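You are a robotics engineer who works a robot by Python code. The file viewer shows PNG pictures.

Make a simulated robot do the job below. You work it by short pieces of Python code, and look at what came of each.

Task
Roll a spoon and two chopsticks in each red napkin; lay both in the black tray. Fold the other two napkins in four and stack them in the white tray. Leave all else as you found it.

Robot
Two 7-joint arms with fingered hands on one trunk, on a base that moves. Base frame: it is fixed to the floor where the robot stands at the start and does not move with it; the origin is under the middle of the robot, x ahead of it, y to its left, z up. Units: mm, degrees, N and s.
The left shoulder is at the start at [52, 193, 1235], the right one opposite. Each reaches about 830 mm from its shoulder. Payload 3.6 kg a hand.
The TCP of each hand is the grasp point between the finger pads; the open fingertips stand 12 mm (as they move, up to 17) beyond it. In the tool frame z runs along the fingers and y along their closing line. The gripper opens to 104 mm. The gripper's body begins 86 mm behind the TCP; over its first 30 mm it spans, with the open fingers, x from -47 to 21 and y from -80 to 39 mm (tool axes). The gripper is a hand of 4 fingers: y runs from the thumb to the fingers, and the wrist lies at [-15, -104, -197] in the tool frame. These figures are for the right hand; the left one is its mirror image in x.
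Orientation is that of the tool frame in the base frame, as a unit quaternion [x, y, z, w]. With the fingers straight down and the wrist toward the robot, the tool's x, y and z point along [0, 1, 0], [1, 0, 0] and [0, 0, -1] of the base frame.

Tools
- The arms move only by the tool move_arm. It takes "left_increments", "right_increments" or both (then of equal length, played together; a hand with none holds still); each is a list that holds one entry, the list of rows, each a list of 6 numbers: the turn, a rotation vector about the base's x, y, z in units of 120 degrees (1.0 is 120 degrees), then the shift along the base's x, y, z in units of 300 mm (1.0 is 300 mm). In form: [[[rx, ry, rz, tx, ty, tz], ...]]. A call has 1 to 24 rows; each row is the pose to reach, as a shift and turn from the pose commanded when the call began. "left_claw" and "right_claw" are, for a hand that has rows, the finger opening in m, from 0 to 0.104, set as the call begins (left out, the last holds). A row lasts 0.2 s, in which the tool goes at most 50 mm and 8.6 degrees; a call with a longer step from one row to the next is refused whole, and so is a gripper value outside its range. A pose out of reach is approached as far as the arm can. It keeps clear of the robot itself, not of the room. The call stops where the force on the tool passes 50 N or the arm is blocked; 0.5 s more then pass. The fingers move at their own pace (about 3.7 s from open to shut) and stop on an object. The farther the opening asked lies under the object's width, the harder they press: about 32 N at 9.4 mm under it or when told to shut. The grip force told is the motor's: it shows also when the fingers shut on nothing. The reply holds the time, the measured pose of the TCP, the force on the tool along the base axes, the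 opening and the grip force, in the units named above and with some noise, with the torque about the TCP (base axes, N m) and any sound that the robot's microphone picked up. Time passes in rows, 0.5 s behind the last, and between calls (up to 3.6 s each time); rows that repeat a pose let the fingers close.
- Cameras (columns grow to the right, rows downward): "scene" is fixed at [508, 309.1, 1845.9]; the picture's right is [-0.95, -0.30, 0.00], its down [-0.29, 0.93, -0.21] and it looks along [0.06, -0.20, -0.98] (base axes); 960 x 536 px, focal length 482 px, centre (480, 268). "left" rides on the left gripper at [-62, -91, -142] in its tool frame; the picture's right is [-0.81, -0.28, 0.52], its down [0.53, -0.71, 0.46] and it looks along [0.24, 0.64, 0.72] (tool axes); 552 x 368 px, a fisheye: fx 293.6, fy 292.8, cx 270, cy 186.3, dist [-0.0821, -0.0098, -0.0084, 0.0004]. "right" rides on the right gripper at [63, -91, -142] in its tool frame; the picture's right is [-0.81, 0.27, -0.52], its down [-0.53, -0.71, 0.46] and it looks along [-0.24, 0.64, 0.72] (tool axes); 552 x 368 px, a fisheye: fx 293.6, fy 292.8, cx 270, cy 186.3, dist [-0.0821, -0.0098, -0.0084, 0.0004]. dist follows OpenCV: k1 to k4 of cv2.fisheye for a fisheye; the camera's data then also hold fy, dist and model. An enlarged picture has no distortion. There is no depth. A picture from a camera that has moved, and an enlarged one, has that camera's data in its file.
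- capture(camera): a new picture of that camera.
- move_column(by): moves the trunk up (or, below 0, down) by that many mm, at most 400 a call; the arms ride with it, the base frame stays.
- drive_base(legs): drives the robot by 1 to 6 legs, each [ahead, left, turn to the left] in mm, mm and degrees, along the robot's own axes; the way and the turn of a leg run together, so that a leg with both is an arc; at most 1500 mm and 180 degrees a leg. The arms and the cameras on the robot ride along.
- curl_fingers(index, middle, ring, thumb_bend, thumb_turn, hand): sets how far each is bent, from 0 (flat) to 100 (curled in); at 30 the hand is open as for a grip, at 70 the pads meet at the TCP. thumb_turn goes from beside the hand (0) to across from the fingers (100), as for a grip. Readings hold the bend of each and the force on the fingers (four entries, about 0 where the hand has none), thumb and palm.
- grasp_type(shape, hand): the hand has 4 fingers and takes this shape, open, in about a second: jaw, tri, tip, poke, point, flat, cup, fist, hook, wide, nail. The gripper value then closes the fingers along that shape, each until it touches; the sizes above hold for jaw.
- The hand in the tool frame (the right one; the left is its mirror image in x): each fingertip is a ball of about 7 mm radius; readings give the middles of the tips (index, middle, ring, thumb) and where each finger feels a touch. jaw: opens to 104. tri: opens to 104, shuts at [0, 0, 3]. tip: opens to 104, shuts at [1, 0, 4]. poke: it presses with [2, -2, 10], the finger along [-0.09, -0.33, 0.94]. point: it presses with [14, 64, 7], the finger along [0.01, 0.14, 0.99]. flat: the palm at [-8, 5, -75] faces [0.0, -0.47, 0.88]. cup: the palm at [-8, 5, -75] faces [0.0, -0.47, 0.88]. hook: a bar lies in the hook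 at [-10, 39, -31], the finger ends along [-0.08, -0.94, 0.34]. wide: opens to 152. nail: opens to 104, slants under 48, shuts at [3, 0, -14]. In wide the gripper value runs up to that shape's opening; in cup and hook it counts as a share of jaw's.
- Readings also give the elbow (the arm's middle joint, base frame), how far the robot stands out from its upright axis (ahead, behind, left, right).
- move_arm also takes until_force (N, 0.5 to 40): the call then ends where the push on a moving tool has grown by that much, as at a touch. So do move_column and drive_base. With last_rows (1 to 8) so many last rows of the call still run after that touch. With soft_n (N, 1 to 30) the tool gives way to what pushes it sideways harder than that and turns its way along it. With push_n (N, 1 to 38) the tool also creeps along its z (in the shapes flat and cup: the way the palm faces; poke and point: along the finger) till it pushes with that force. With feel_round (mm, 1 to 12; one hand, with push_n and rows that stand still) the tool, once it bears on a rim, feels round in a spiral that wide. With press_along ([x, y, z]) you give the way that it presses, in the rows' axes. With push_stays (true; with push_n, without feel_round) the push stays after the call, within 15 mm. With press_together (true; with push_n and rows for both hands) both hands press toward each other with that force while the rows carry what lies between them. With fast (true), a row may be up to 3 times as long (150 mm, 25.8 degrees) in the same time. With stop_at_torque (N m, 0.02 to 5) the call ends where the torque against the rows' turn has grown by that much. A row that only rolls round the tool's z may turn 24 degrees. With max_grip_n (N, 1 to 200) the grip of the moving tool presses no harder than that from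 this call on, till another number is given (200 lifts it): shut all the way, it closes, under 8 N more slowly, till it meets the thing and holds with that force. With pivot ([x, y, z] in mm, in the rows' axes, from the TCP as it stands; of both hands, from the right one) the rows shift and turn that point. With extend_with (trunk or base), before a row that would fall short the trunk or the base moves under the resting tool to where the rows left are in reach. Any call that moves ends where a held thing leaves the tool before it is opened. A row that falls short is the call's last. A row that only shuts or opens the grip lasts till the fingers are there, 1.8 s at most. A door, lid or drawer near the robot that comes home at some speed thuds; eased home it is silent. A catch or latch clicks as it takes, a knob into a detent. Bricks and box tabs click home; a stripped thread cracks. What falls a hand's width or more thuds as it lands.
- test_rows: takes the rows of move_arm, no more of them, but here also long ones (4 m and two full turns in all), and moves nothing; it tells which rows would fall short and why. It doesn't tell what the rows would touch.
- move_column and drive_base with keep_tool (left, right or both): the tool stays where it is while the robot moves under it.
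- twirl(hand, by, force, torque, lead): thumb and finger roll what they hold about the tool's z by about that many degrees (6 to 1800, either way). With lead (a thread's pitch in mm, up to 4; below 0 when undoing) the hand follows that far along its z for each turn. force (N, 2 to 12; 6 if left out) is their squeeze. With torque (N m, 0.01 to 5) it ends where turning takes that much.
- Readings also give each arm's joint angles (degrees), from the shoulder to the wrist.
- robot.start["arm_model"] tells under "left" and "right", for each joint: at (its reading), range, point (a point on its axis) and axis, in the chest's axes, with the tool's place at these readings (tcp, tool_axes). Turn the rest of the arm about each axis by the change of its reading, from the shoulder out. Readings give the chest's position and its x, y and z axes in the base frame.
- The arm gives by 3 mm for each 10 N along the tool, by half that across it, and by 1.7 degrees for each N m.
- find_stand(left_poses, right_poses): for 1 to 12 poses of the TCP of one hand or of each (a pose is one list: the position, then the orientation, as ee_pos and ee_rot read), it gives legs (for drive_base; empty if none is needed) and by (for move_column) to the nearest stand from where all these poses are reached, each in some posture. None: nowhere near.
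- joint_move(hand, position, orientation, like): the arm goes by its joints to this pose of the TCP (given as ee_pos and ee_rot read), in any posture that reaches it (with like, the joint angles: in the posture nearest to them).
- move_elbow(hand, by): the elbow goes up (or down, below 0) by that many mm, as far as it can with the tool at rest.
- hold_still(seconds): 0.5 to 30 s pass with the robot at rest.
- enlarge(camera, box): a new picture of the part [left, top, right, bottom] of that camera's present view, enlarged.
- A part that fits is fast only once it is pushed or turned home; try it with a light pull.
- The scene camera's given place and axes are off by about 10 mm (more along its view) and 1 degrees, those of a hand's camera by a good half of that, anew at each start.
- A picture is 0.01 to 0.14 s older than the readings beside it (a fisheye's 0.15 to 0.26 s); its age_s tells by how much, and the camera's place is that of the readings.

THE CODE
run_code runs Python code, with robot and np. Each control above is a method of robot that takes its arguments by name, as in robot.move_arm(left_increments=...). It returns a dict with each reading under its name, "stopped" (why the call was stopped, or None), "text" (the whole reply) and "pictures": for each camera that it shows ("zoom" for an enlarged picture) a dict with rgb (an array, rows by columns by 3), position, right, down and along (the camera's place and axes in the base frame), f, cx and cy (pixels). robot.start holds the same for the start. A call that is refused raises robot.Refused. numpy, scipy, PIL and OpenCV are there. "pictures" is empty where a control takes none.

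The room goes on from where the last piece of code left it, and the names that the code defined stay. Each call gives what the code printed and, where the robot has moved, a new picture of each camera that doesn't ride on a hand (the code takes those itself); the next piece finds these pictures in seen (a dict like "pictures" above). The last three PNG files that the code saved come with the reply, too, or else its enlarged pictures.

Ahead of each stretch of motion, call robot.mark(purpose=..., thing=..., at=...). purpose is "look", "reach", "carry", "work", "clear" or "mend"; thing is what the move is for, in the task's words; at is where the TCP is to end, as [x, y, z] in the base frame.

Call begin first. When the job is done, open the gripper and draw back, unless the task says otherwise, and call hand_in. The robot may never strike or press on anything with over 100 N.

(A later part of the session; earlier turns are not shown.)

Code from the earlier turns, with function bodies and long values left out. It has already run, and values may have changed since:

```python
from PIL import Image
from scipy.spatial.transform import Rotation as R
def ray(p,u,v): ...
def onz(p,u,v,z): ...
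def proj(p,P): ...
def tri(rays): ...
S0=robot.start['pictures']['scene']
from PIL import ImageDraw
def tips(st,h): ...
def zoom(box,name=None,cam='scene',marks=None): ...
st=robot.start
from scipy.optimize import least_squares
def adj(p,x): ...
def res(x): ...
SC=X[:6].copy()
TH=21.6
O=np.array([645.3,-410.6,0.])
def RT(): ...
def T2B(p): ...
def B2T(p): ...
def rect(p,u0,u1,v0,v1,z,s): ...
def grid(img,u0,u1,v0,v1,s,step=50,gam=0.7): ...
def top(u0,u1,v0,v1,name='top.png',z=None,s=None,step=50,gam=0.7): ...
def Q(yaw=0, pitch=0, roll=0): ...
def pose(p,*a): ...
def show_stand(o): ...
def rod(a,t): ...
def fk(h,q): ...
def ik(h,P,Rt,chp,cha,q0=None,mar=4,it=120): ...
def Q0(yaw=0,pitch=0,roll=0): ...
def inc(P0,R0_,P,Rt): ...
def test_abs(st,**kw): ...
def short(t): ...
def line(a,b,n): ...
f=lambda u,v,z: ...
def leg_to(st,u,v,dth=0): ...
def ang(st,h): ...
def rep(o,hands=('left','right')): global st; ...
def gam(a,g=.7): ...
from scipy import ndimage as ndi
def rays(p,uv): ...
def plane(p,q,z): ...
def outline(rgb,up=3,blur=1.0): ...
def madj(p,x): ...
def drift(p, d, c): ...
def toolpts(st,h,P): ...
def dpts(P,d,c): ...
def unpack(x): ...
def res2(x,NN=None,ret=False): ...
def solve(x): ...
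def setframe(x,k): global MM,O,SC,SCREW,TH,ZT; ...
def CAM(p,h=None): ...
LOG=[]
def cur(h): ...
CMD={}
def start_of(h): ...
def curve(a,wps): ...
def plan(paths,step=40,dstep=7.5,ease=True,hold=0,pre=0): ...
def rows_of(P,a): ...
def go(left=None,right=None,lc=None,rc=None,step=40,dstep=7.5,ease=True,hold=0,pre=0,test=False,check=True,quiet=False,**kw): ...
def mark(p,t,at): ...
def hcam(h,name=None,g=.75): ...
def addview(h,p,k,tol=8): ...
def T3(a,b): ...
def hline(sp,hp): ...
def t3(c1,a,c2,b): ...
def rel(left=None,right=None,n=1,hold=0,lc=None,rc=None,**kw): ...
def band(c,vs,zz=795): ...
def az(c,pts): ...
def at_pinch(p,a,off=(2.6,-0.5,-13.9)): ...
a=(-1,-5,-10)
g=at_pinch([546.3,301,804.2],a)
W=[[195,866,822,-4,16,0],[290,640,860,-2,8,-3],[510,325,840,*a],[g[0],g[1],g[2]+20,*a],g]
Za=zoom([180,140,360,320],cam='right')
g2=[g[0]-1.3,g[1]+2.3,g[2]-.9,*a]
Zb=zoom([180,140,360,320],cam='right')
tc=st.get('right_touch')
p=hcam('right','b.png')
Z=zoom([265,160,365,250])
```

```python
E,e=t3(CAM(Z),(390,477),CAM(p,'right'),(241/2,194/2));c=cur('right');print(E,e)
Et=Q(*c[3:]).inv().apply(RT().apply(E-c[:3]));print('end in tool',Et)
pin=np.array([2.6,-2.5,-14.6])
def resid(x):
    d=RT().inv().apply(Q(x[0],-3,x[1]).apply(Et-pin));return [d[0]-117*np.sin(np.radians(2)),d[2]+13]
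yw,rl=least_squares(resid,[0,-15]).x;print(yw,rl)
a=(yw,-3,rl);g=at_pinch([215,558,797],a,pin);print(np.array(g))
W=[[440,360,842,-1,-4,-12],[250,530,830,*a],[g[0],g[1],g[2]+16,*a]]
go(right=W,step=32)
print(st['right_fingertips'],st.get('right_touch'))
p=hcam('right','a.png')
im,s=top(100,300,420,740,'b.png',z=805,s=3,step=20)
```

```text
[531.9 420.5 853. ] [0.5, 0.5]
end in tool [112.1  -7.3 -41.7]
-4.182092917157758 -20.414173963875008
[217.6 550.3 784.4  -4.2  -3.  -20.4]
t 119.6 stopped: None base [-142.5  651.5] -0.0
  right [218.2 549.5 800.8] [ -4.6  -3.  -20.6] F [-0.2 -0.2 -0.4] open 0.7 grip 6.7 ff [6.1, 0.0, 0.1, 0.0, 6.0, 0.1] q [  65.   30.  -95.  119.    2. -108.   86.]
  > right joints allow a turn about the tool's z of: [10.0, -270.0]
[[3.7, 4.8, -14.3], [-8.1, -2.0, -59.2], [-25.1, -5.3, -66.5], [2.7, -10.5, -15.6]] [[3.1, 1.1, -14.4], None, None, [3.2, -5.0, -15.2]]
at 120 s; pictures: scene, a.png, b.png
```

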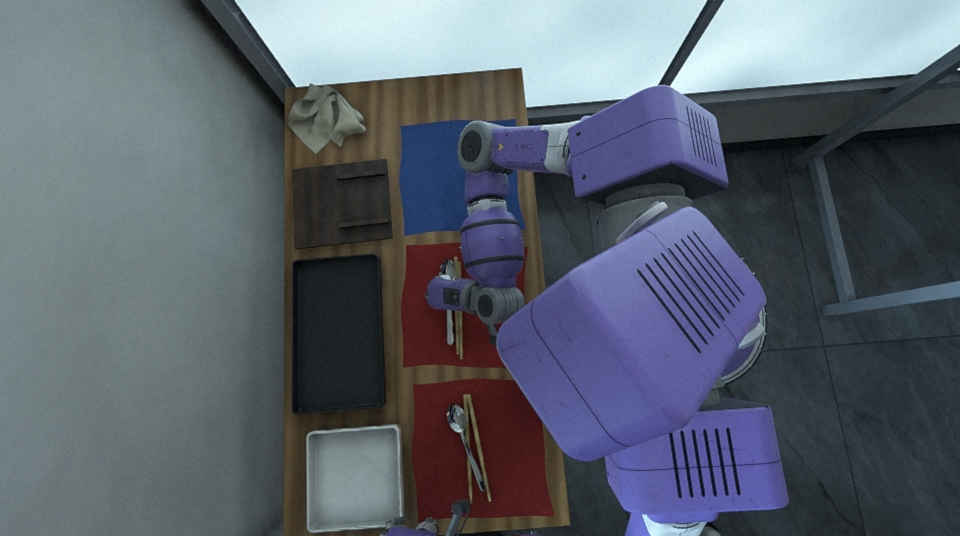

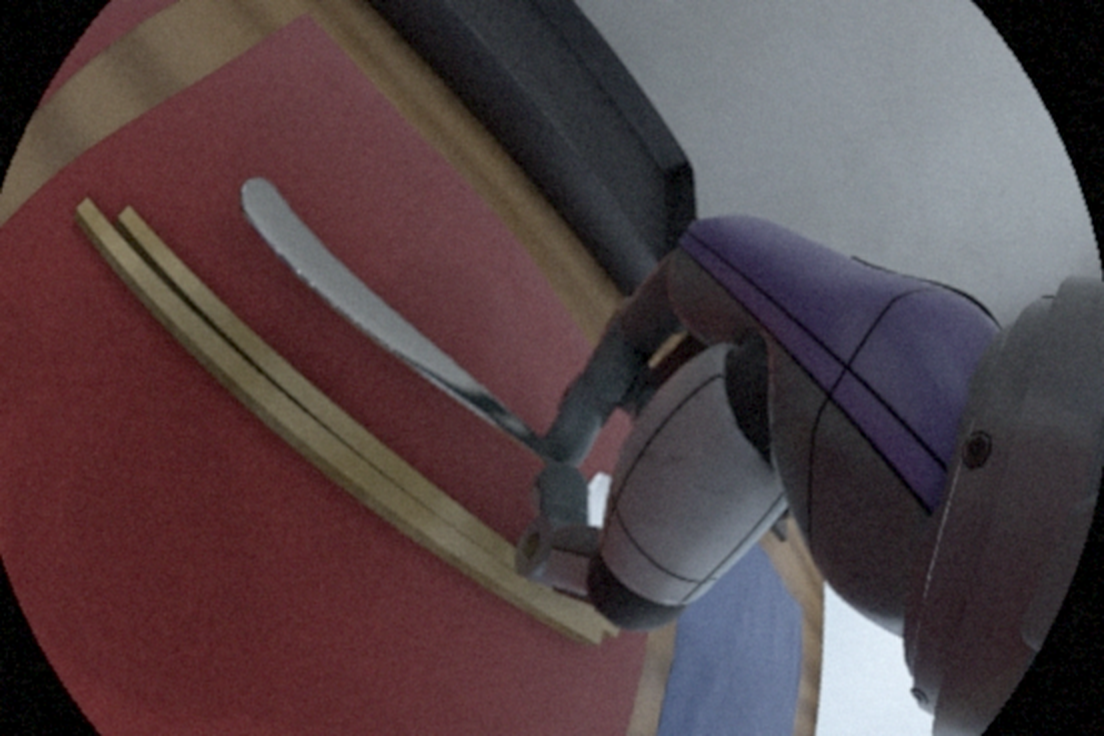

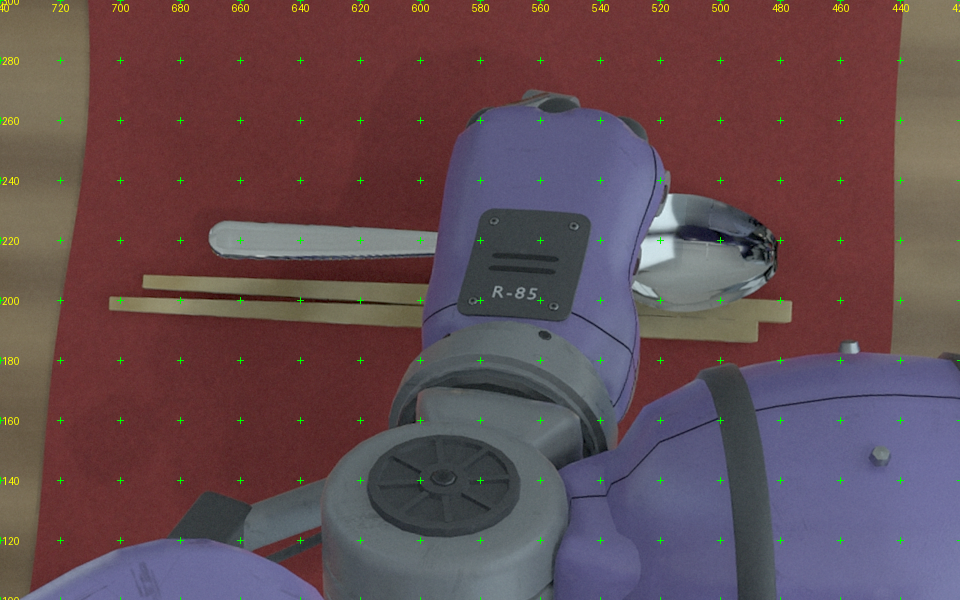

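```python
go(right=[[g[0]-1,g[1]+5,g[2]-1,*a]],step=5,until_force=2)
mark('clear','spoon',[220,520,850])
go(right=[cur('right')],rc=18,hold=2)
p=hcam('right','a.png')
im,s=top(100,300,420,740,'b.png',z=788,s=3,step=20)
```

```text
t 121.0 stopped: None base [-142.5  651.5] -0.0
  right [217.  554.4 783.4] [ -4.6  -2.9 -20.6] F [ 0.  -0.4  0.6] open 0.7 grip 6.8 ff [6.6, 0.0, 0.1, 0.0, 6.4, 0.1] q [  63.   29.  -96.  116.    0. -106.   86.]
  > right joints allow a turn about the tool's z of: [70.0, -270.0]
t 122.2 stopped: None base [-142.5  651.5] -0.0
  right [217.8 553.4 783.4] [ -4.6  -2.9 -20.6] F [-0.  -0.1  0.4] open 18.7 grip 0.0 ff [0.0, 0.0, 0.0, 0.0, 0.1, 0.1] q [  63.   29.  -96.  116.    0. -106.   86.]
  > right joints allow a turn about the tool's z of: [70.0, -270.0]
at 122 s; pictures: scene, a.png, b.png
```

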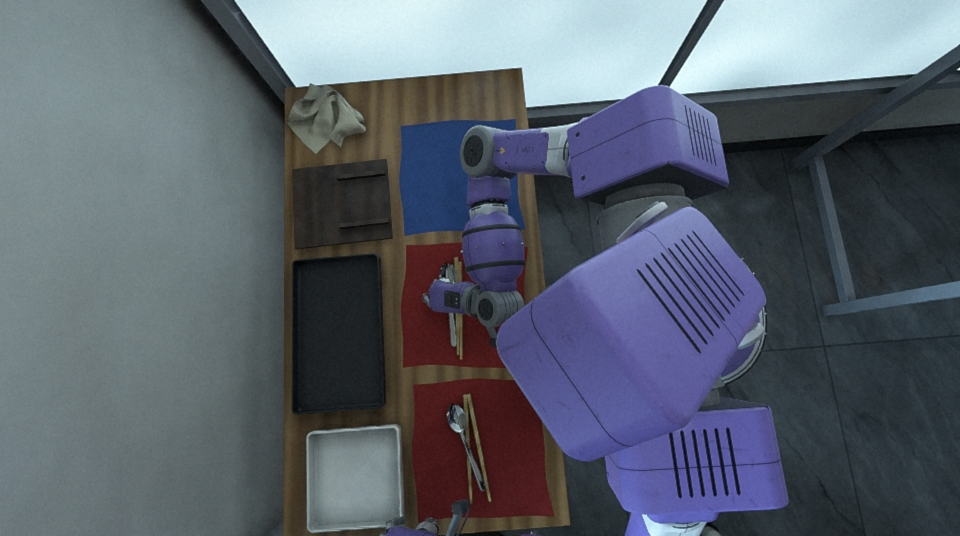

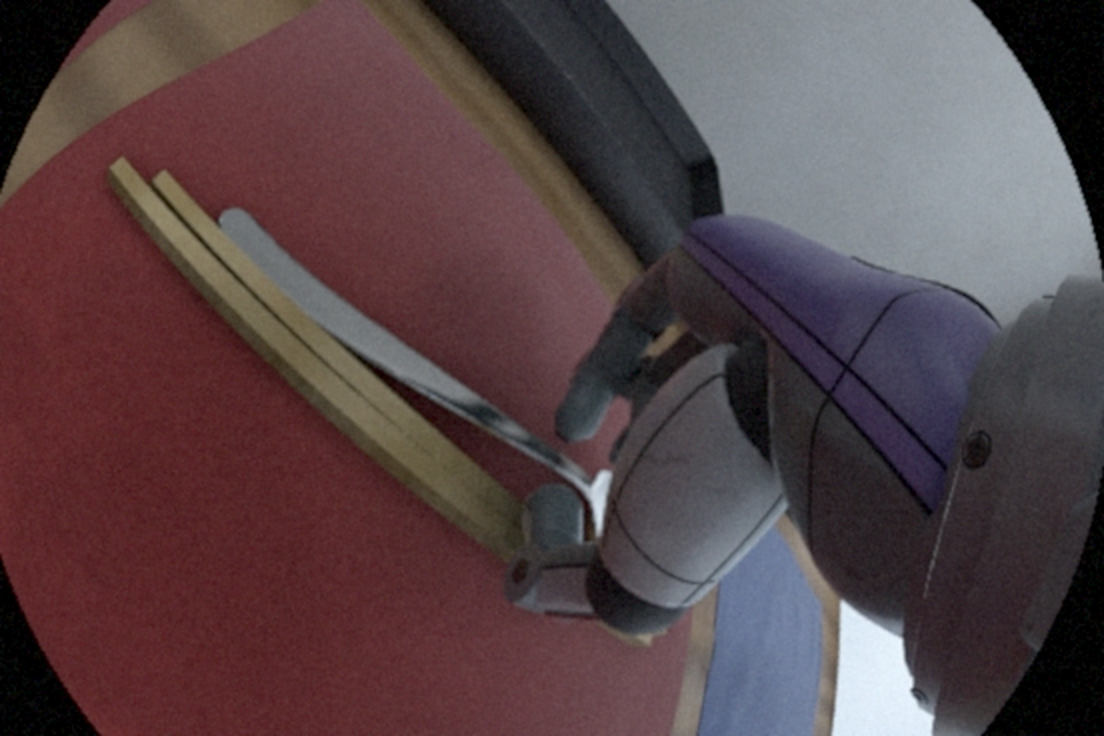

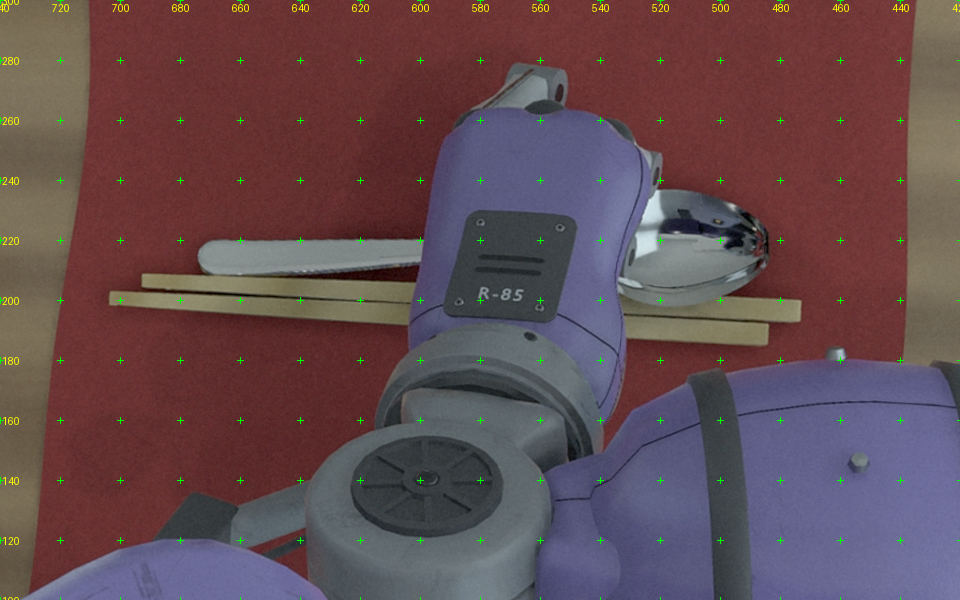

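```python
go(right=[[218,552,812,-4,-3,-18],[330,440,865,-3,0,0]],step=35,dstep=6)
u0,v0=-212,735
b=B2T([*st['robot x, y, heading'][:2],0]);sh=np.array([b[0]-u0,b[1]-v0,0])
def tst(left=None,right=None):
    f=lambda W:None if W is None else [np.r_[np.array(w[:3])+sh,w[3:]] for w in W]
    go(left=f(left),right=f(right),step=100,dstep=20,test=True)
for vc in (575,891):
    mk=lambda dv:[[305,vc+dv,830,0,0,0],[305,vc+dv,791,0,0,0],[240,vc+dv,830,0,-12,0],[170,vc+dv,797,0,-25,0],[100,vc+dv,820,0,-10,0],[45,vc+dv,791,0,0,0],[90,vc+dv,850,0,5,0],[170,vc+dv,860,0,15,0],[280,vc+dv,795,0,25,0]]
    tst(mk(92),mk(-92))
tst(None,[[200,600,830,0,0,0],[200,590,791,0,0,0],[400,610,880,0,-5,0],[510,615,796,0,-10,0]])
tst([[200,660,830,0,0,0],[400,700,880,0,-5,0],[510,705,796,0,-10,0]],[[200,490,830,0,0,0],[400,525,880,0,-5,0],[510,525,796,0,-10,0]])
```

```text
t 124.4 stopped: None base [-142.5  651.5] -0.0
  right [330.5 439.3 865.6] [-3.3  0.3  0.1] F [-0.6  0.2  0.2] open 18.7 grip 0.0 ff [0.0, 0.0, 0.0, 0.0, 0.0, 0.0] q [ 75.  60. -80. 118.  28. -65.  74.]
  > right joints allow a turn about the tool's z of: [110.0, -220.0]
12 rows: every row is in reach
11 rows: every row is in reach
7 rows: every row is in reach
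9 rows: left hand would fall short: row 9 (row 9: the arm is stretched; short by 32.0 mm and 1.0 degrees; the last pose is in reach with the trunk moved by -150.0 mm; with extend_with the robot looks for a place from which the rows are in reach)
at 124 s; pictures: scene
```

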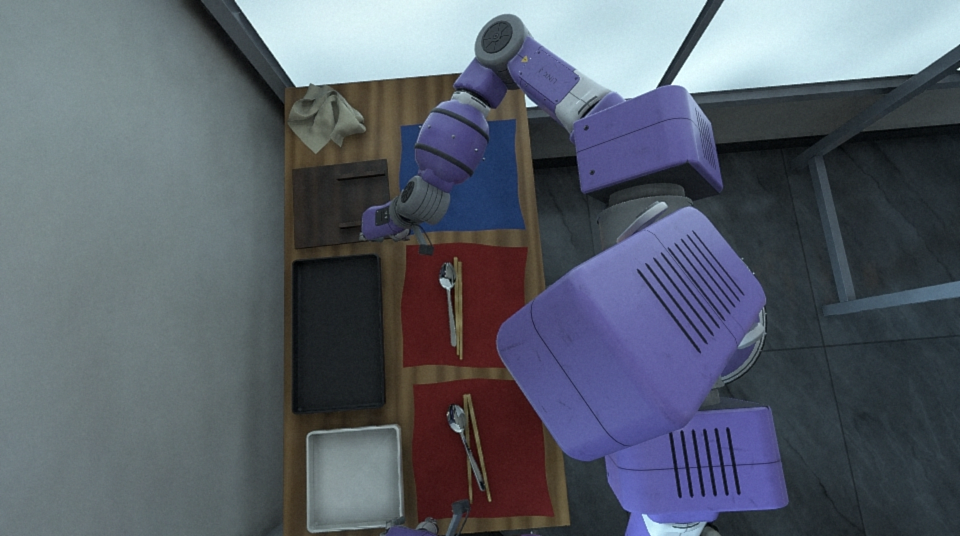

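```python
def screws(h,show=None):
    P=toolpts(st,h,SCREW);c=proj(CAM(S0),P).mean(0)
    if not(15<c[0]<945 and 12<c[1]<524): return None
    x0=np.clip(c[0]-80,0,800);y0=np.clip(c[1]-45,0,446)
    Z=CAM(zoom([x0,y0,x0+160,y0+90]));q=proj(Z,P)
    g=Z['rgb'].astype(np.float32).mean(2);D=ndi.gaussian_filter(g,2.6)-ndi.gaussian_filter(g,5.5)
    dx,dy=np.meshgrid(np.arange(-45,45.1,.5),np.arange(-45,45.1,.5))
    r=np.array([ndi.map_coordinates(D,[v+dy,u+dx],order=1) for u,v in q]);sc=np.sort(r,0)[:3].mean(0)
    j=np.unravel_index(sc.argmax(),sc.shape);d=np.array([dx[j],dy[j]])
    true=onz(Z,*(q.mean(0)+d),P[:,2].mean());pred=onz(Z,*q.mean(0),P[:,2].mean())
    if show:
        im=Image.fromarray(gam(Z['rgb']));dr=ImageDraw.Draw(im)
        for u,v in q+d: dr.ellipse([u-7,v-7,u+7,v+7],outline=(0,255,0))
        im.save(show)
    print(h,'seen - told',B2T(true)-B2T(pred),'score',round(float(sc[j]),1),'at',B2T(pred))
    return pred,true
def reframe(d,c):
    # the world as seen = told, turned by d[2] about c and shifted by d[:2]; move scene camera and table into the told frame
    global SC,O,TH
    Ri=R.from_euler('z',-d[2],degrees=True);f=lambda p:Ri.apply(p-c-[d[0],d[1],0])+c
    SC=np.r_[f(S0['position']+SC[:3])-S0['position'],(Ri*R.from_rotvec(SC[3:],degrees=True)).as_rotvec(degrees=True)]
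    O=f(O);O[2]=0;TH-=d[2];CMD.clear()
screws('right')
mark('reach','red napkin',[305,480,791])
o=robot.drive_base(legs=[leg_to(st,-205,735)]);rep(o);CMD.clear()
o=robot.grasp_type(shape='jaw',hand='right');st=o
screws('right','a.png')
```

```text
right seen - told [ 4.1 -6.2  0. ] score 6.7 at [319.4 426.4 989.3]
t 126.2 stopped: None base [-203.6  731. ] 0.2
  left [ 237.1 1082.2  890.4] [-0.1 -0.1 -0.2] F [ 0.1 -0.   0.3] open 34.9 grip 0.0 ff [0.1, 0.0, 0.0, 0.0, 0.0, 0.0] q [ 16.  45.   7. 117.  39. -72.  15.]
  right [266.7 521.3 865.4] [-3.4  0.2 -0.1] F [-0.4 -0.2  0.2] open 18.7 grip 0.0 ff [0.1, 0.1, 0.1, 0.0, 0.1, 0.1] q [ 74.  60. -80. 118.  27. -65.  74.]
right seen - told [0.1 1.1 0. ] score 8.9 at [255.4 508.7 988.8]
at 128 s; pictures: scene, a.png
```

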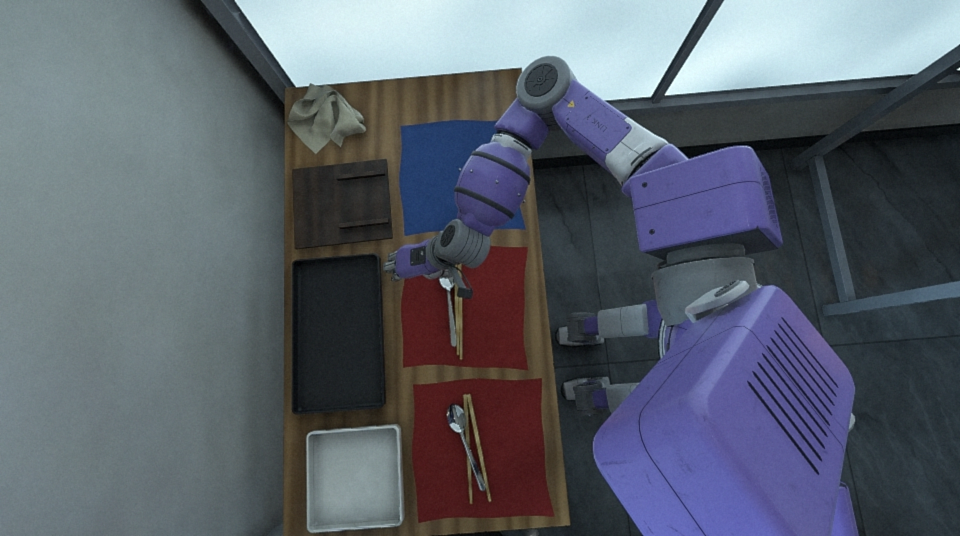

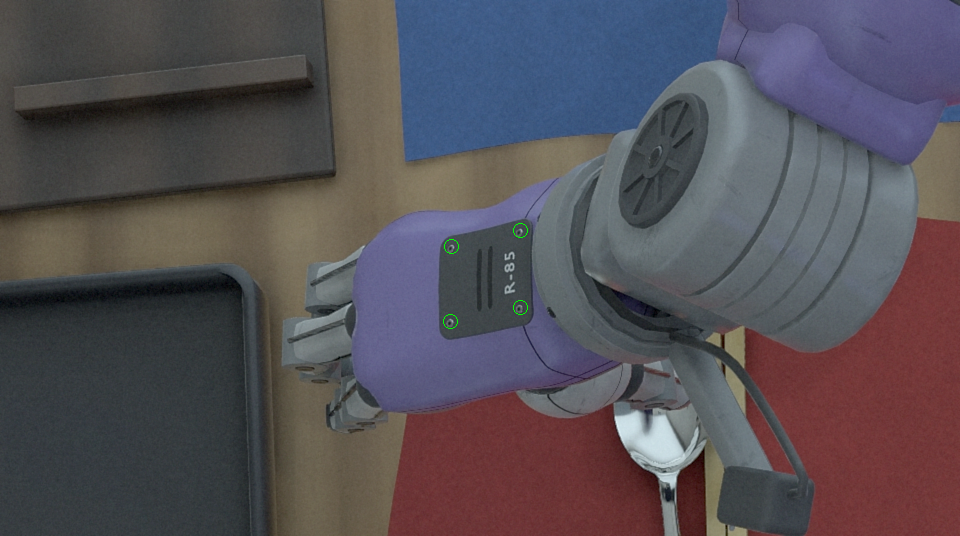

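```python
mark('reach','red napkin',[304.5,480,792])
Y=-3.5
go(left=[[290,820,870,-2,0,0],[318,680,825,Y,0,0],[320,664,797,Y,0,0]],right=[[290,495,850,Y,0,0],[303,482,820,Y,0,0],[304.5,480,797,Y,0,0]],lc=23,rc=23,step=32)
go(left=[cur('left')],right=[cur('right')],hold=4,push_n=6)
for h in('left','right'): print(B2T(tips(st,h)),st.get(h+'_touch'))
def both(name='a.png',box=None):
    if box is None: ims=[robot.capture(camera=h)['pictures'][h]['rgb'] for h in('left','right')]
    else: ims=[zoom(b,cam=h)['rgb'] for h,b in(('left',[552-box[2],box[1],552-box[0],box[3]]),('right',box))]
    a=np.hstack(ims);Image.fromarray(gam(a,.75)).resize((1600,int(1600*a.shape[0]/a.shape[1])),Image.LANCZOS).save(name)
both('a.png')
im,s=top(20,380,400,760,'b.png',s=2.2,step=20)
```

```text
t 131.7 stopped: None base [-203.8  731.2] 0.2
  left [320.3 663.2 797.2] [-3.4 -0.1 -0.1] F [-0.  -0.1  0.1] open 23.4 grip 0.1 ff [0.0, 0.0, 0.0, 0.1, 0.0, 0.1] q [ 53.  -0. -51.  78.  -4. -73.  49.]
  right [304.2 479.7 796.3] [-3.4  0.2  0. ] F [0.  0.1 0.5] open 24.5 grip 0.1 ff [0.0, 0.0, 0.0, 0.0, 0.1, 0.1] q [ 70.  56. -80.  99.  26. -50.  69.]
  > left joints allow a turn about the tool's z of: [100.0, -60.0]
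  > right joints allow a turn about the tool's z of: [160.0, -30.0]
t 133.2 stopped: None base [-203.8  731.2] 0.2
  left [320.  662.2 792.2] [-3.6 -0.  -0.3] F [-0.6 -0.2  7.7] open 22.3 grip 0.0 ff [0.1, 0.0, 0.0, 0.0, 6.3, 0.1] q [ 52.  -1. -51.  77.  -4. -72.  49.]
  right [303.9 480.4 791.9] [-3.4  0.2  0. ] F [-0.2 -0.6  6.4] open 23.8 grip 6.3 ff [3.4, 0.1, 0.0, 0.1, 0.0, 0.1] q [ 69.  56. -80.  99.  25. -49.  69.]
  > left joints allow a turn about the tool's z of: [100.0, -60.0]
  > right joints allow a turn about the tool's z of: [150.0, -30.0]
[[338.2 656.  787.4]
 [339.7 672.7 788.7]
 [340.8 687.5 792.1]
 [301.3 663.4 788.7]] [None, None, None, [-2.5, -21.8, 12.2]]
[[322.5 486.  787.5]
 [321.3 467.7 787.2]
 [316.8 452.4 790.6]
 [286.  480.6 789.6]] [[9.9, 19.2, 11.9], None, None, None]
at 133 s; pictures: scene, a.png, b.png
```

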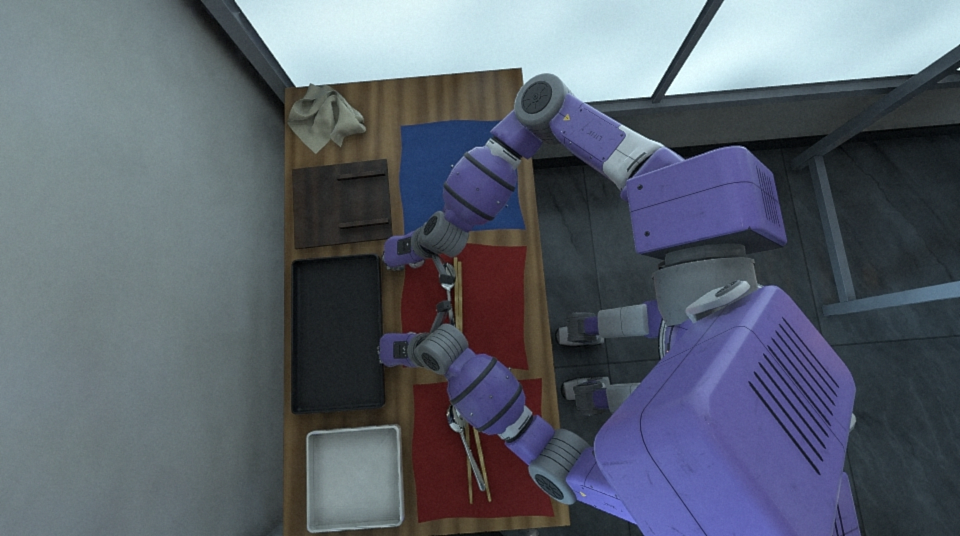

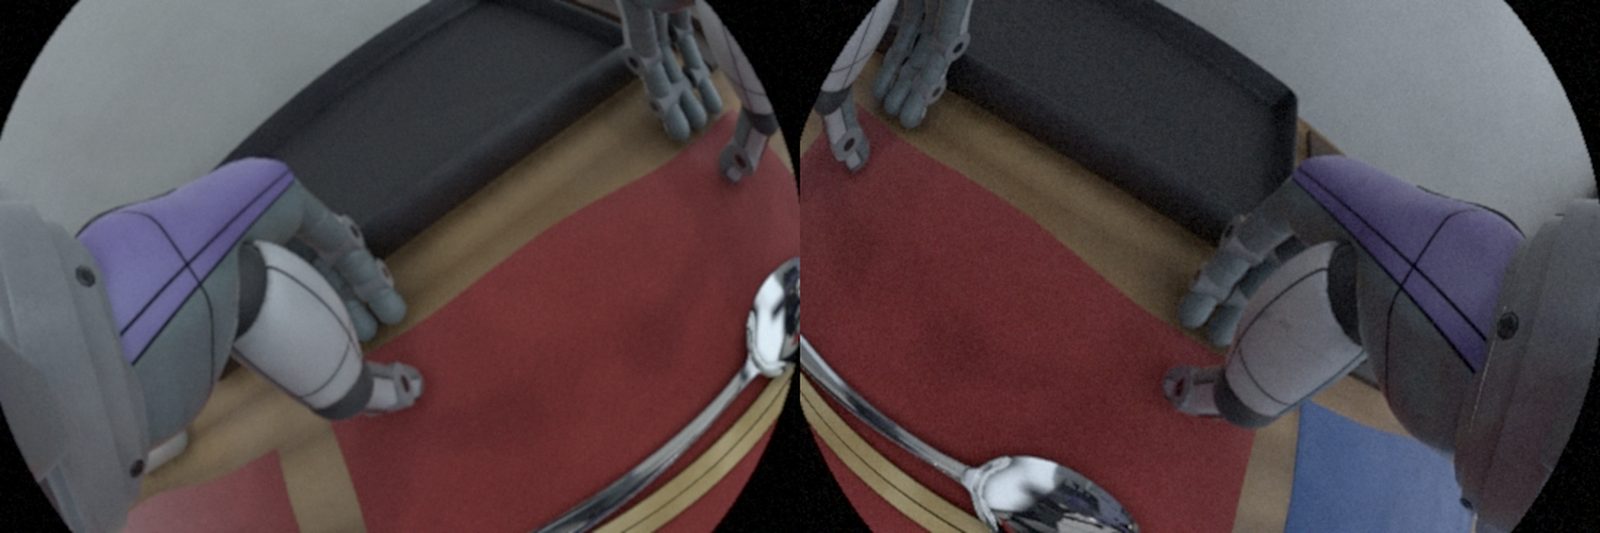

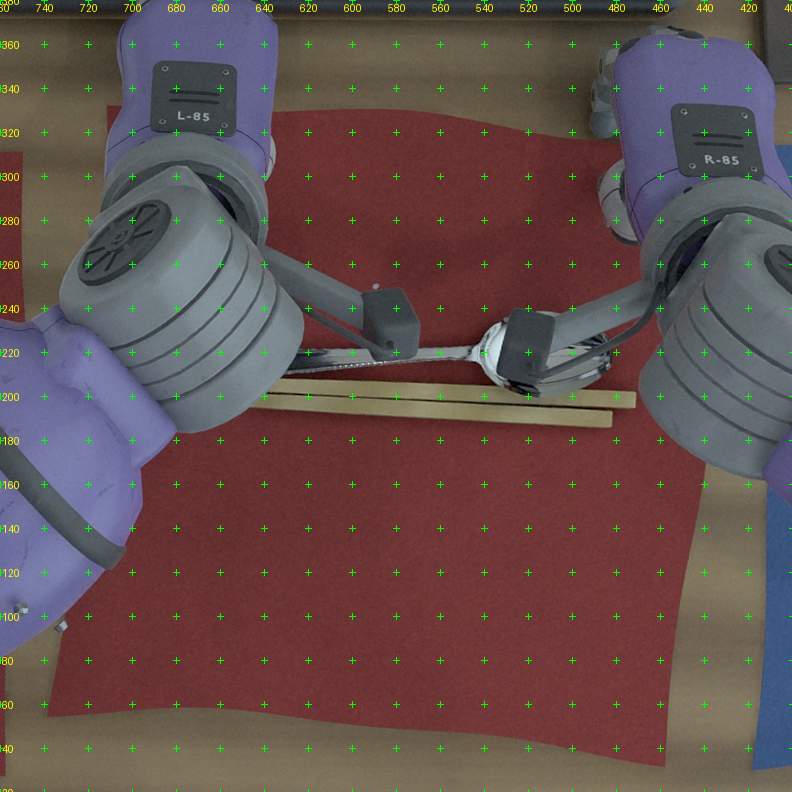

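```python
def relrows(h,ds):
    # ds: rows of [du,dv,dz,dyaw,dpitch,droll] from the commanded pose
    c=cur(h);return rows_of(np.array([c+np.r_[d,np.zeros(6-len(d))] for d in ds]),c)
def pinch(hands,du,n=5,hold=3,push=6,grip=20,dp={},dv=0):
    a={}
    for h in hands:
        a[h+'_increments']=relrows(h,[[du*min(1,(i+1)/n),dv*min(1,(i+1)/n),0,0,dp.get(h,0)] for i in range(n+hold)]);a[h+'_claw']=0.;CMD.pop(h,None)
    o=robot.move_arm(**a,push_n=push,max_grip_n=grip);LOG.append(o);rep(o,hands)
    for h in hands: print(h,st[h+'_fingertips'],st.get(h+'_touch'))
mark('work','red napkin',[292,480,792])
pinch(['left','right'],-13,dp={'right':-2})
both('a.png')
both('c.png',box=[180,150,360,330])
```

```text
t 135.4 stopped: None base [-203.8  731.2] 0.2
  left [307.5 662.4 792.8] [-3.6 -0.1 -0.2] F [ 0.5 -0.5  4.7] open 0.0 grip 20.1 ff [0.0, 2.3, 0.1, 0.0, 0.0, 0.0] q [ 51.   0. -52.  80.  -5. -74.  50.]
  right [292.1 479.8 792.5] [-3.3 -2.2  0.1] F [ 0.7 -0.6  4.9] open 0.0 grip 19.9 ff [0.0, 0.1, 0.0, 0.1, 0.0, 0.0] q [ 66.  58. -79. 102.  19. -50.  73.]
  > left joints allow a turn about the tool's z of: [110.0, -50.0]
  > right joints allow a turn about the tool's z of: [150.0, -30.0]
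left [[-6.1, 1.0, 3.1], [11.5, 3.7, 4.9], [28.5, -1.0, -0.1], [0.4, -6.2, 3.2]] [None, [7.3, 2.9, 13.1], None, None]
right [[7.3, 4.3, 4.0], [-8.3, -1.6, 4.6], [-28.0, 0.3, 0.9], [1.5, -1.0, 3.3]] None
at 135 s; pictures: scene, a.png, c.png
```

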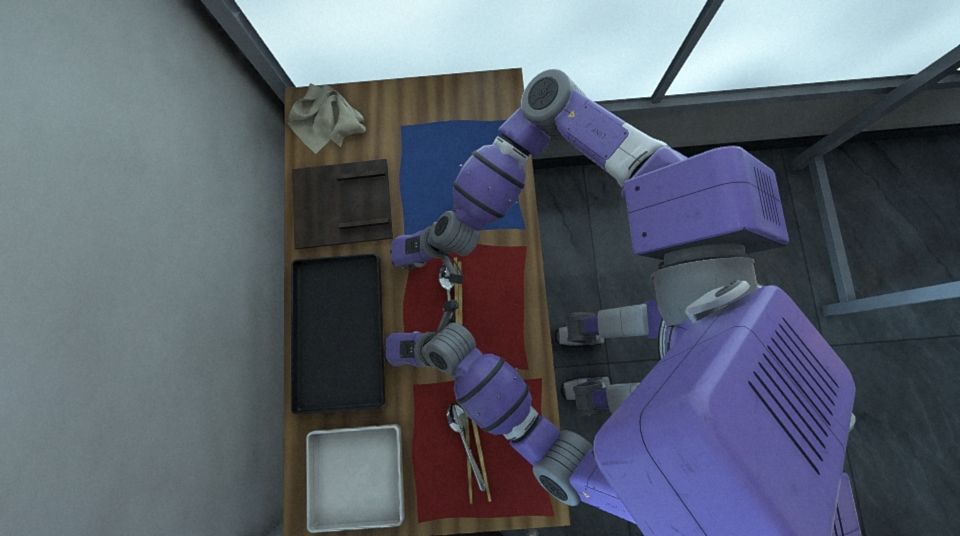

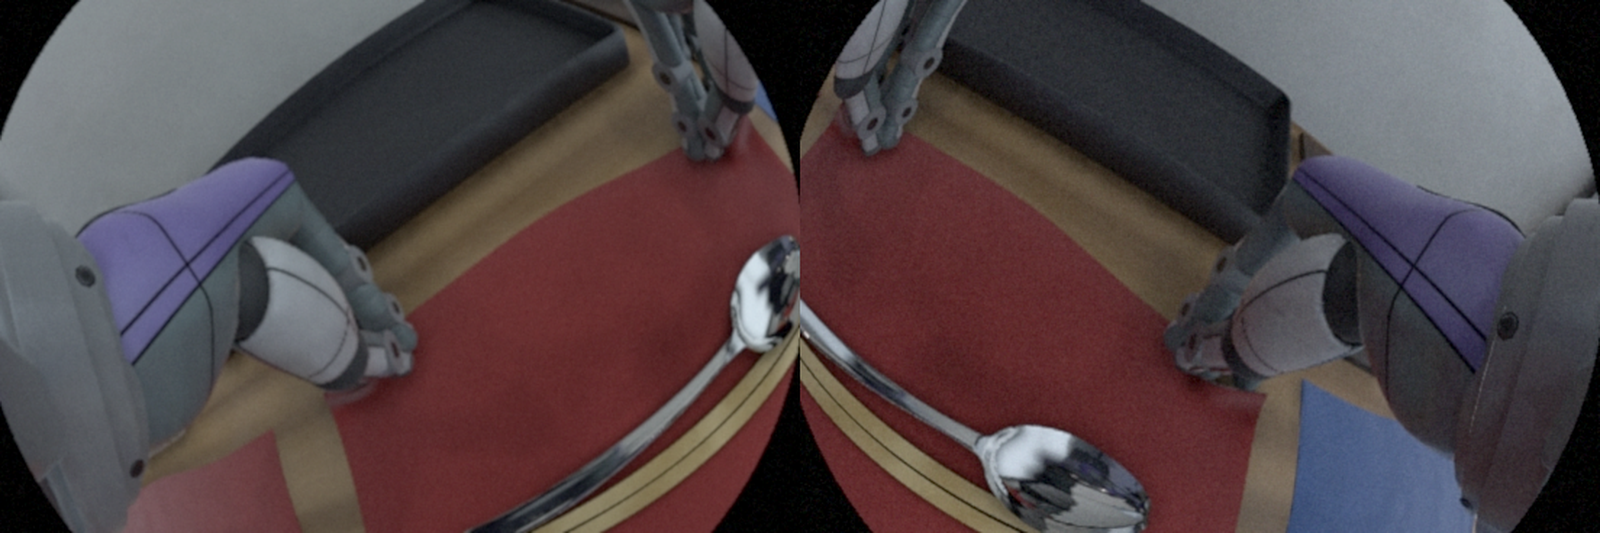

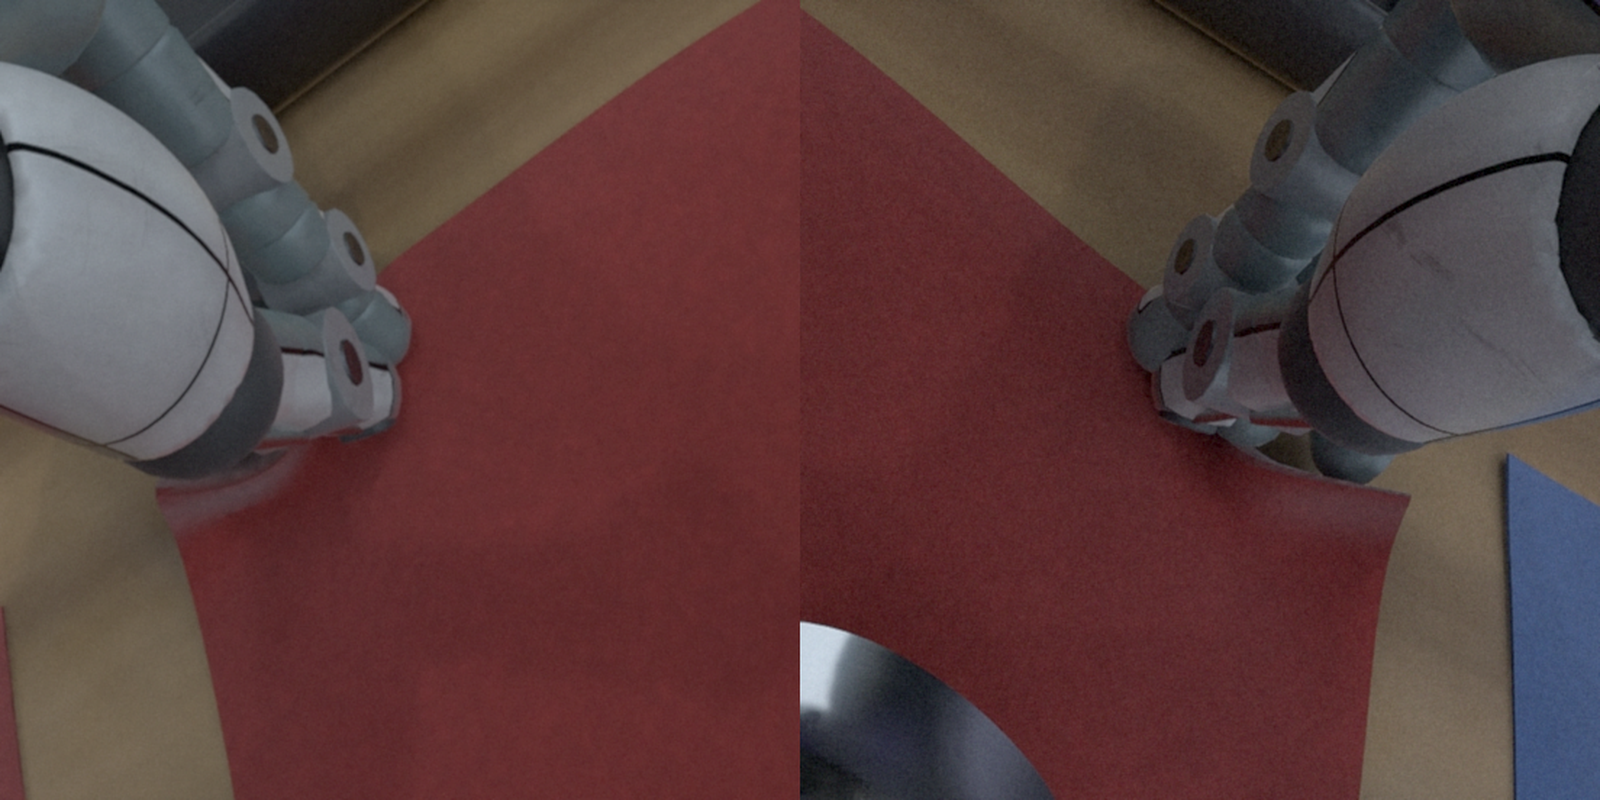

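```python
go(left=[[302,662.5,817,Y,-2,0]],right=[[287,480,817,Y,-3,0]],step=10)
both('a.png')
both('c.png',box=[180,150,360,330])
for h in('left','right'): print(h,st[h+'_fingertips'],st.get(h+'_touch'))
```

```text
t 136.7 stopped: None base [-203.8  731.2] 0.2
  left [301.7 663.5 814. ] [-3.6 -2.   0.3] F [ 0.2 -0.2 -0.2] open 0.0 grip 20.0 ff [0.0, 0.0, 0.0, 0.2, 0.1, 0.0] q [ 50.   1. -52.  86.  -7. -78.  50.]
  right [286.  480.5 814.8] [-3.3 -2.5  0.1] F [-0.1 -0.2  0.1] open 0.0 grip 9.0 ff [0.0, 0.1, 0.0, 0.1, 0.0, 0.1] q [ 67.  60. -78. 107.  21. -52.  73.]
  > left joints allow a turn about the tool's z of: [120.0, -50.0]
  > right joints allow a turn about the tool's z of: [130.0, -30.0]
left [[-4.8, 0.4, 4.1], [11.5, 3.7, 4.9], [28.5, -1.0, -0.1], [0.4, -6.2, 3.2]] None
right [[7.1, 4.5, 5.1], [-9.3, 0.9, 3.8], [-28.2, 1.5, -0.2], [0.7, -3.0, 2.8]] None
at 137 s; pictures: scene, a.png, c.png
```

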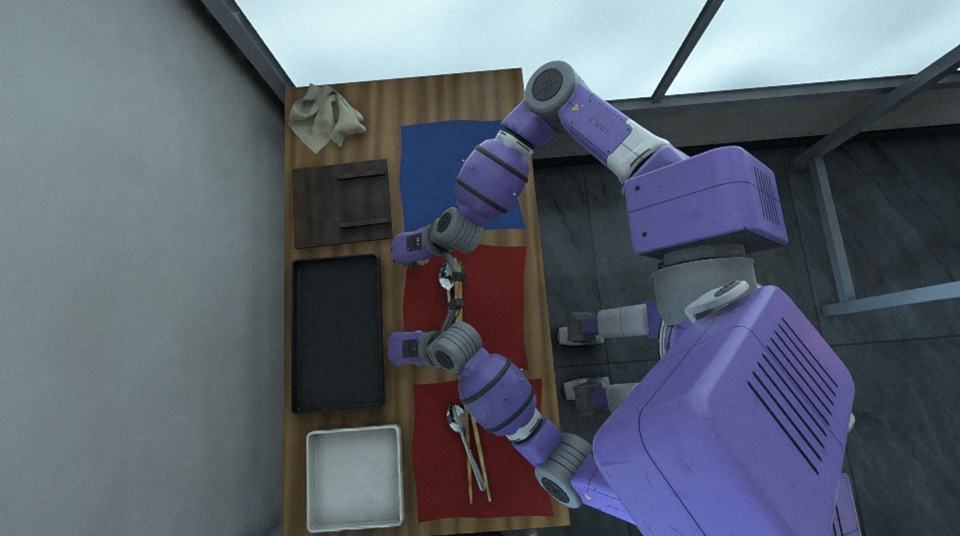

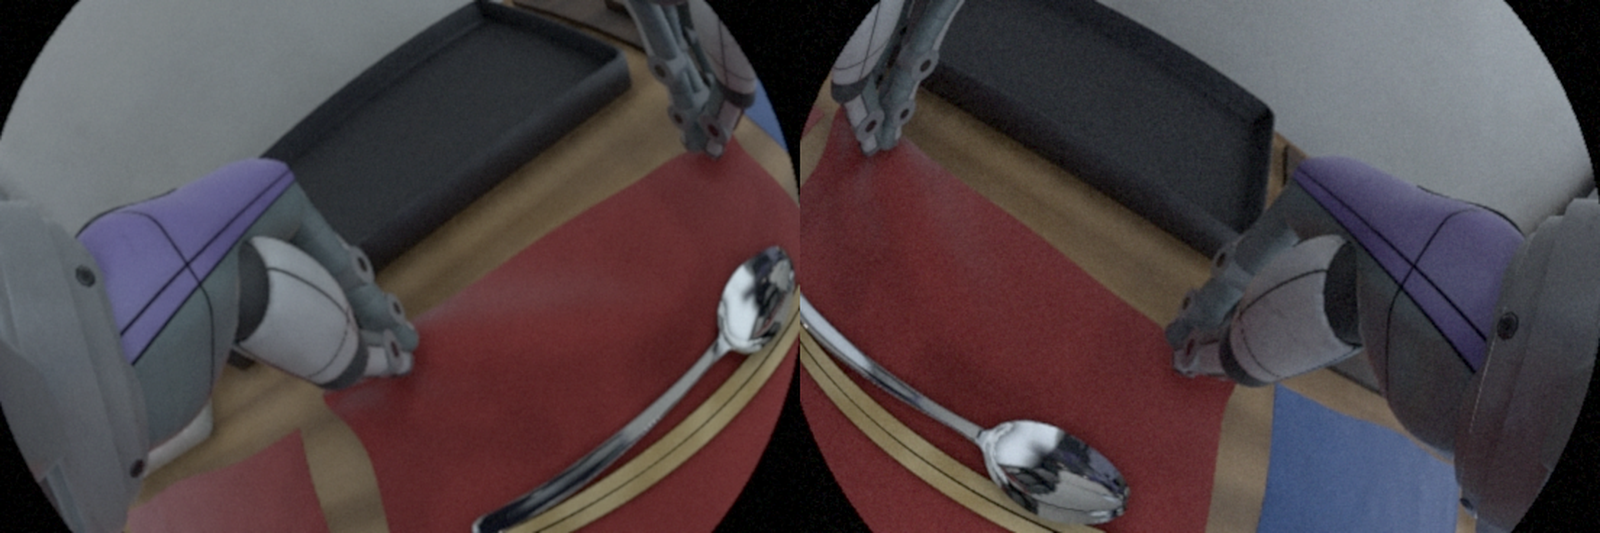

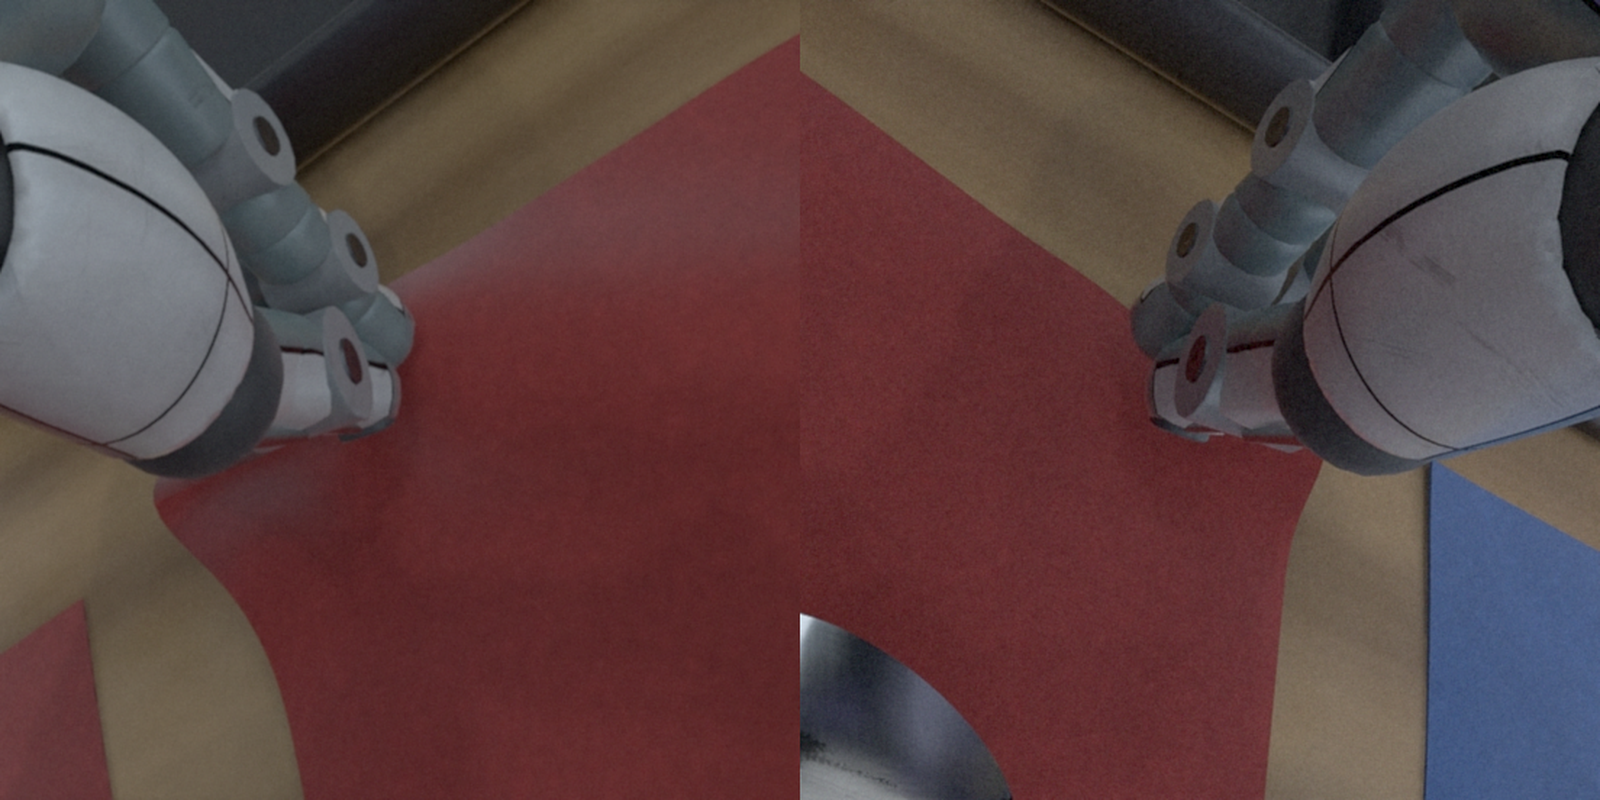

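```python
Zh=CAM(robot.capture(camera='right')['pictures']['right'],'right');grid(rect(Zh,200,380,400,640,779.5,4),200,380,400,640,4,10).save('b.png')
im,s=top(200,380,400,760,'c.png',s=3,step=10)
```

```text
at 137 s; pictures: b.png, c.png
```

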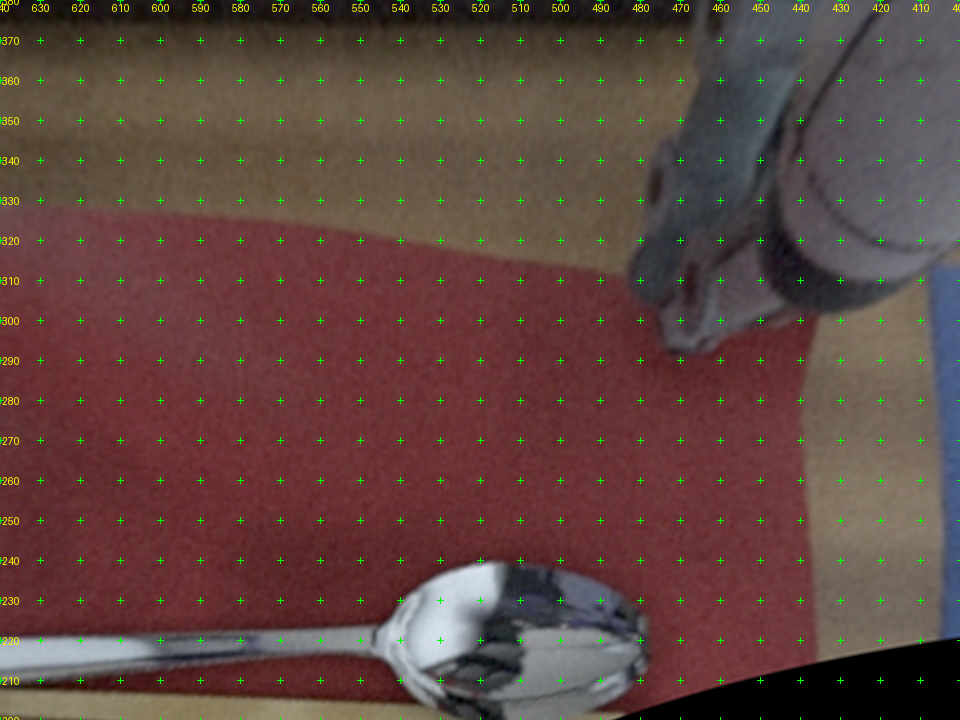

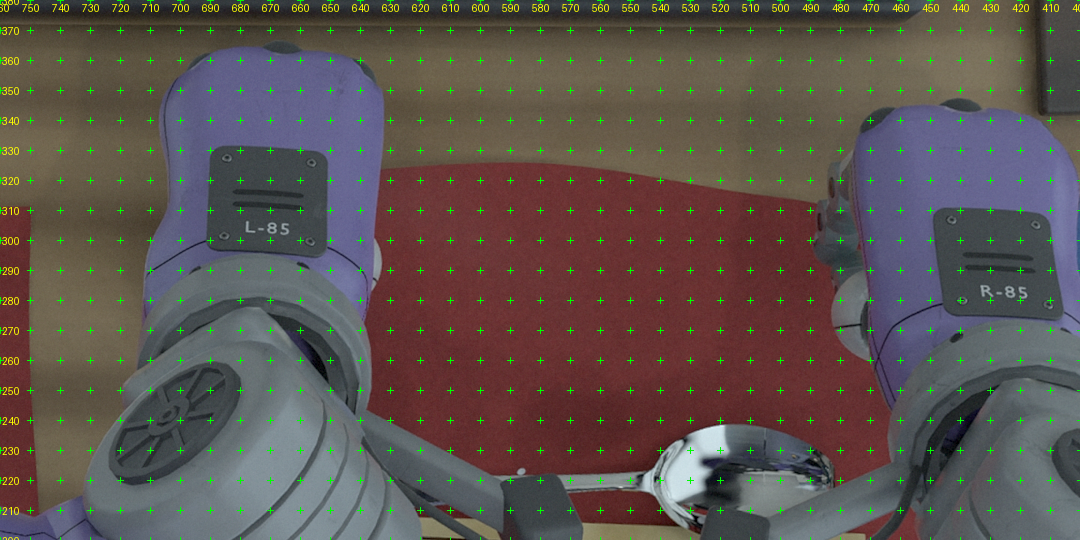

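```python
mark('mend','red napkin',[286,481,792])
go(right=[[286,481,796,Y,-1.5,1]],rc=24,step=4,hold=0)
go(right=[cur('right')],hold=3,push_n=6)
print(B2T(tips(st,'right')),st.get('right_touch'))
pinch(['right'],-10)
both('c.png',box=[180,150,360,330])
c=cur('right')
go(right=[[c[0]-3,481,812,Y,-2,0]],step=10)
both('a.png')
```

```text
t 138.6 stopped: None base [-203.8  731.2] 0.2
  right [284.5 481.4 793.7] [-3.4 -1.   1.2] F [-0.2 -0.6 -0.1] open 24.1 grip 0.0 ff [0.0, 0.0, 0.0, 0.1, 0.0, 0.0] q [ 66.  59. -78. 104.  21. -49.  73.]
  > right joints allow a turn about the tool's z of: [150.0, -30.0]
t 139.9 stopped: None base [-203.8  731.2] 0.2
  right [284.2 481.7 792.4] [-3.4 -0.6  1.1] F [-0.6 -1.3  7.1] open 24.8 grip 0.0 ff [0.1, 0.0, 0.0, 0.1, 0.6, 0.0] q [ 66.  58. -78. 103.  22. -50.  72.]
  > right joints allow a turn about the tool's z of: [150.0, -30.0]
[[303.6 485.4 788. ]
 [302.  469.6 788.7]
 [302.2 453.  792. ]
 [265.2 483.1 789. ]] [None, None, None, [2.7, -22.7, 12.4]]
t 142.2 stopped: None base [-203.8  731.2] 0.2
  right [274.2 481.1 792.5] [-3.3 -0.7  1. ] F [ 0.3 -0.2  3.8] open 0.0 grip 19.7 ff [0.0, 0.0, 0.1, 0.1, 0.0, 0.1] q [ 64.  60. -78. 106.  20. -50.  73.]
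  > right joints allow a turn about the tool's z of: [50.0, -30.0]
right [[7.1, 1.8, 4.1], [-9.5, 1.3, 4.7], [-27.9, -0.1, -0.3], [-1.2, 0.2, 2.8]] None
t 143.6 stopped: None base [-203.8  731.2] 0.2
  right [270.4 481.8 810. ] [-3.8 -1.5  0.4] F [-0.2 -0.6  0.2] open 0.0 grip 11.6 ff [0.0, 0.0, 0.1, 0.0, 0.0, 0.1] q [ 65.  61. -77. 110.  20. -53.  74.]
  > right joints allow a turn about the tool's z of: [50.0, -30.0]
at 144 s; pictures: scene, c.png, a.png
```

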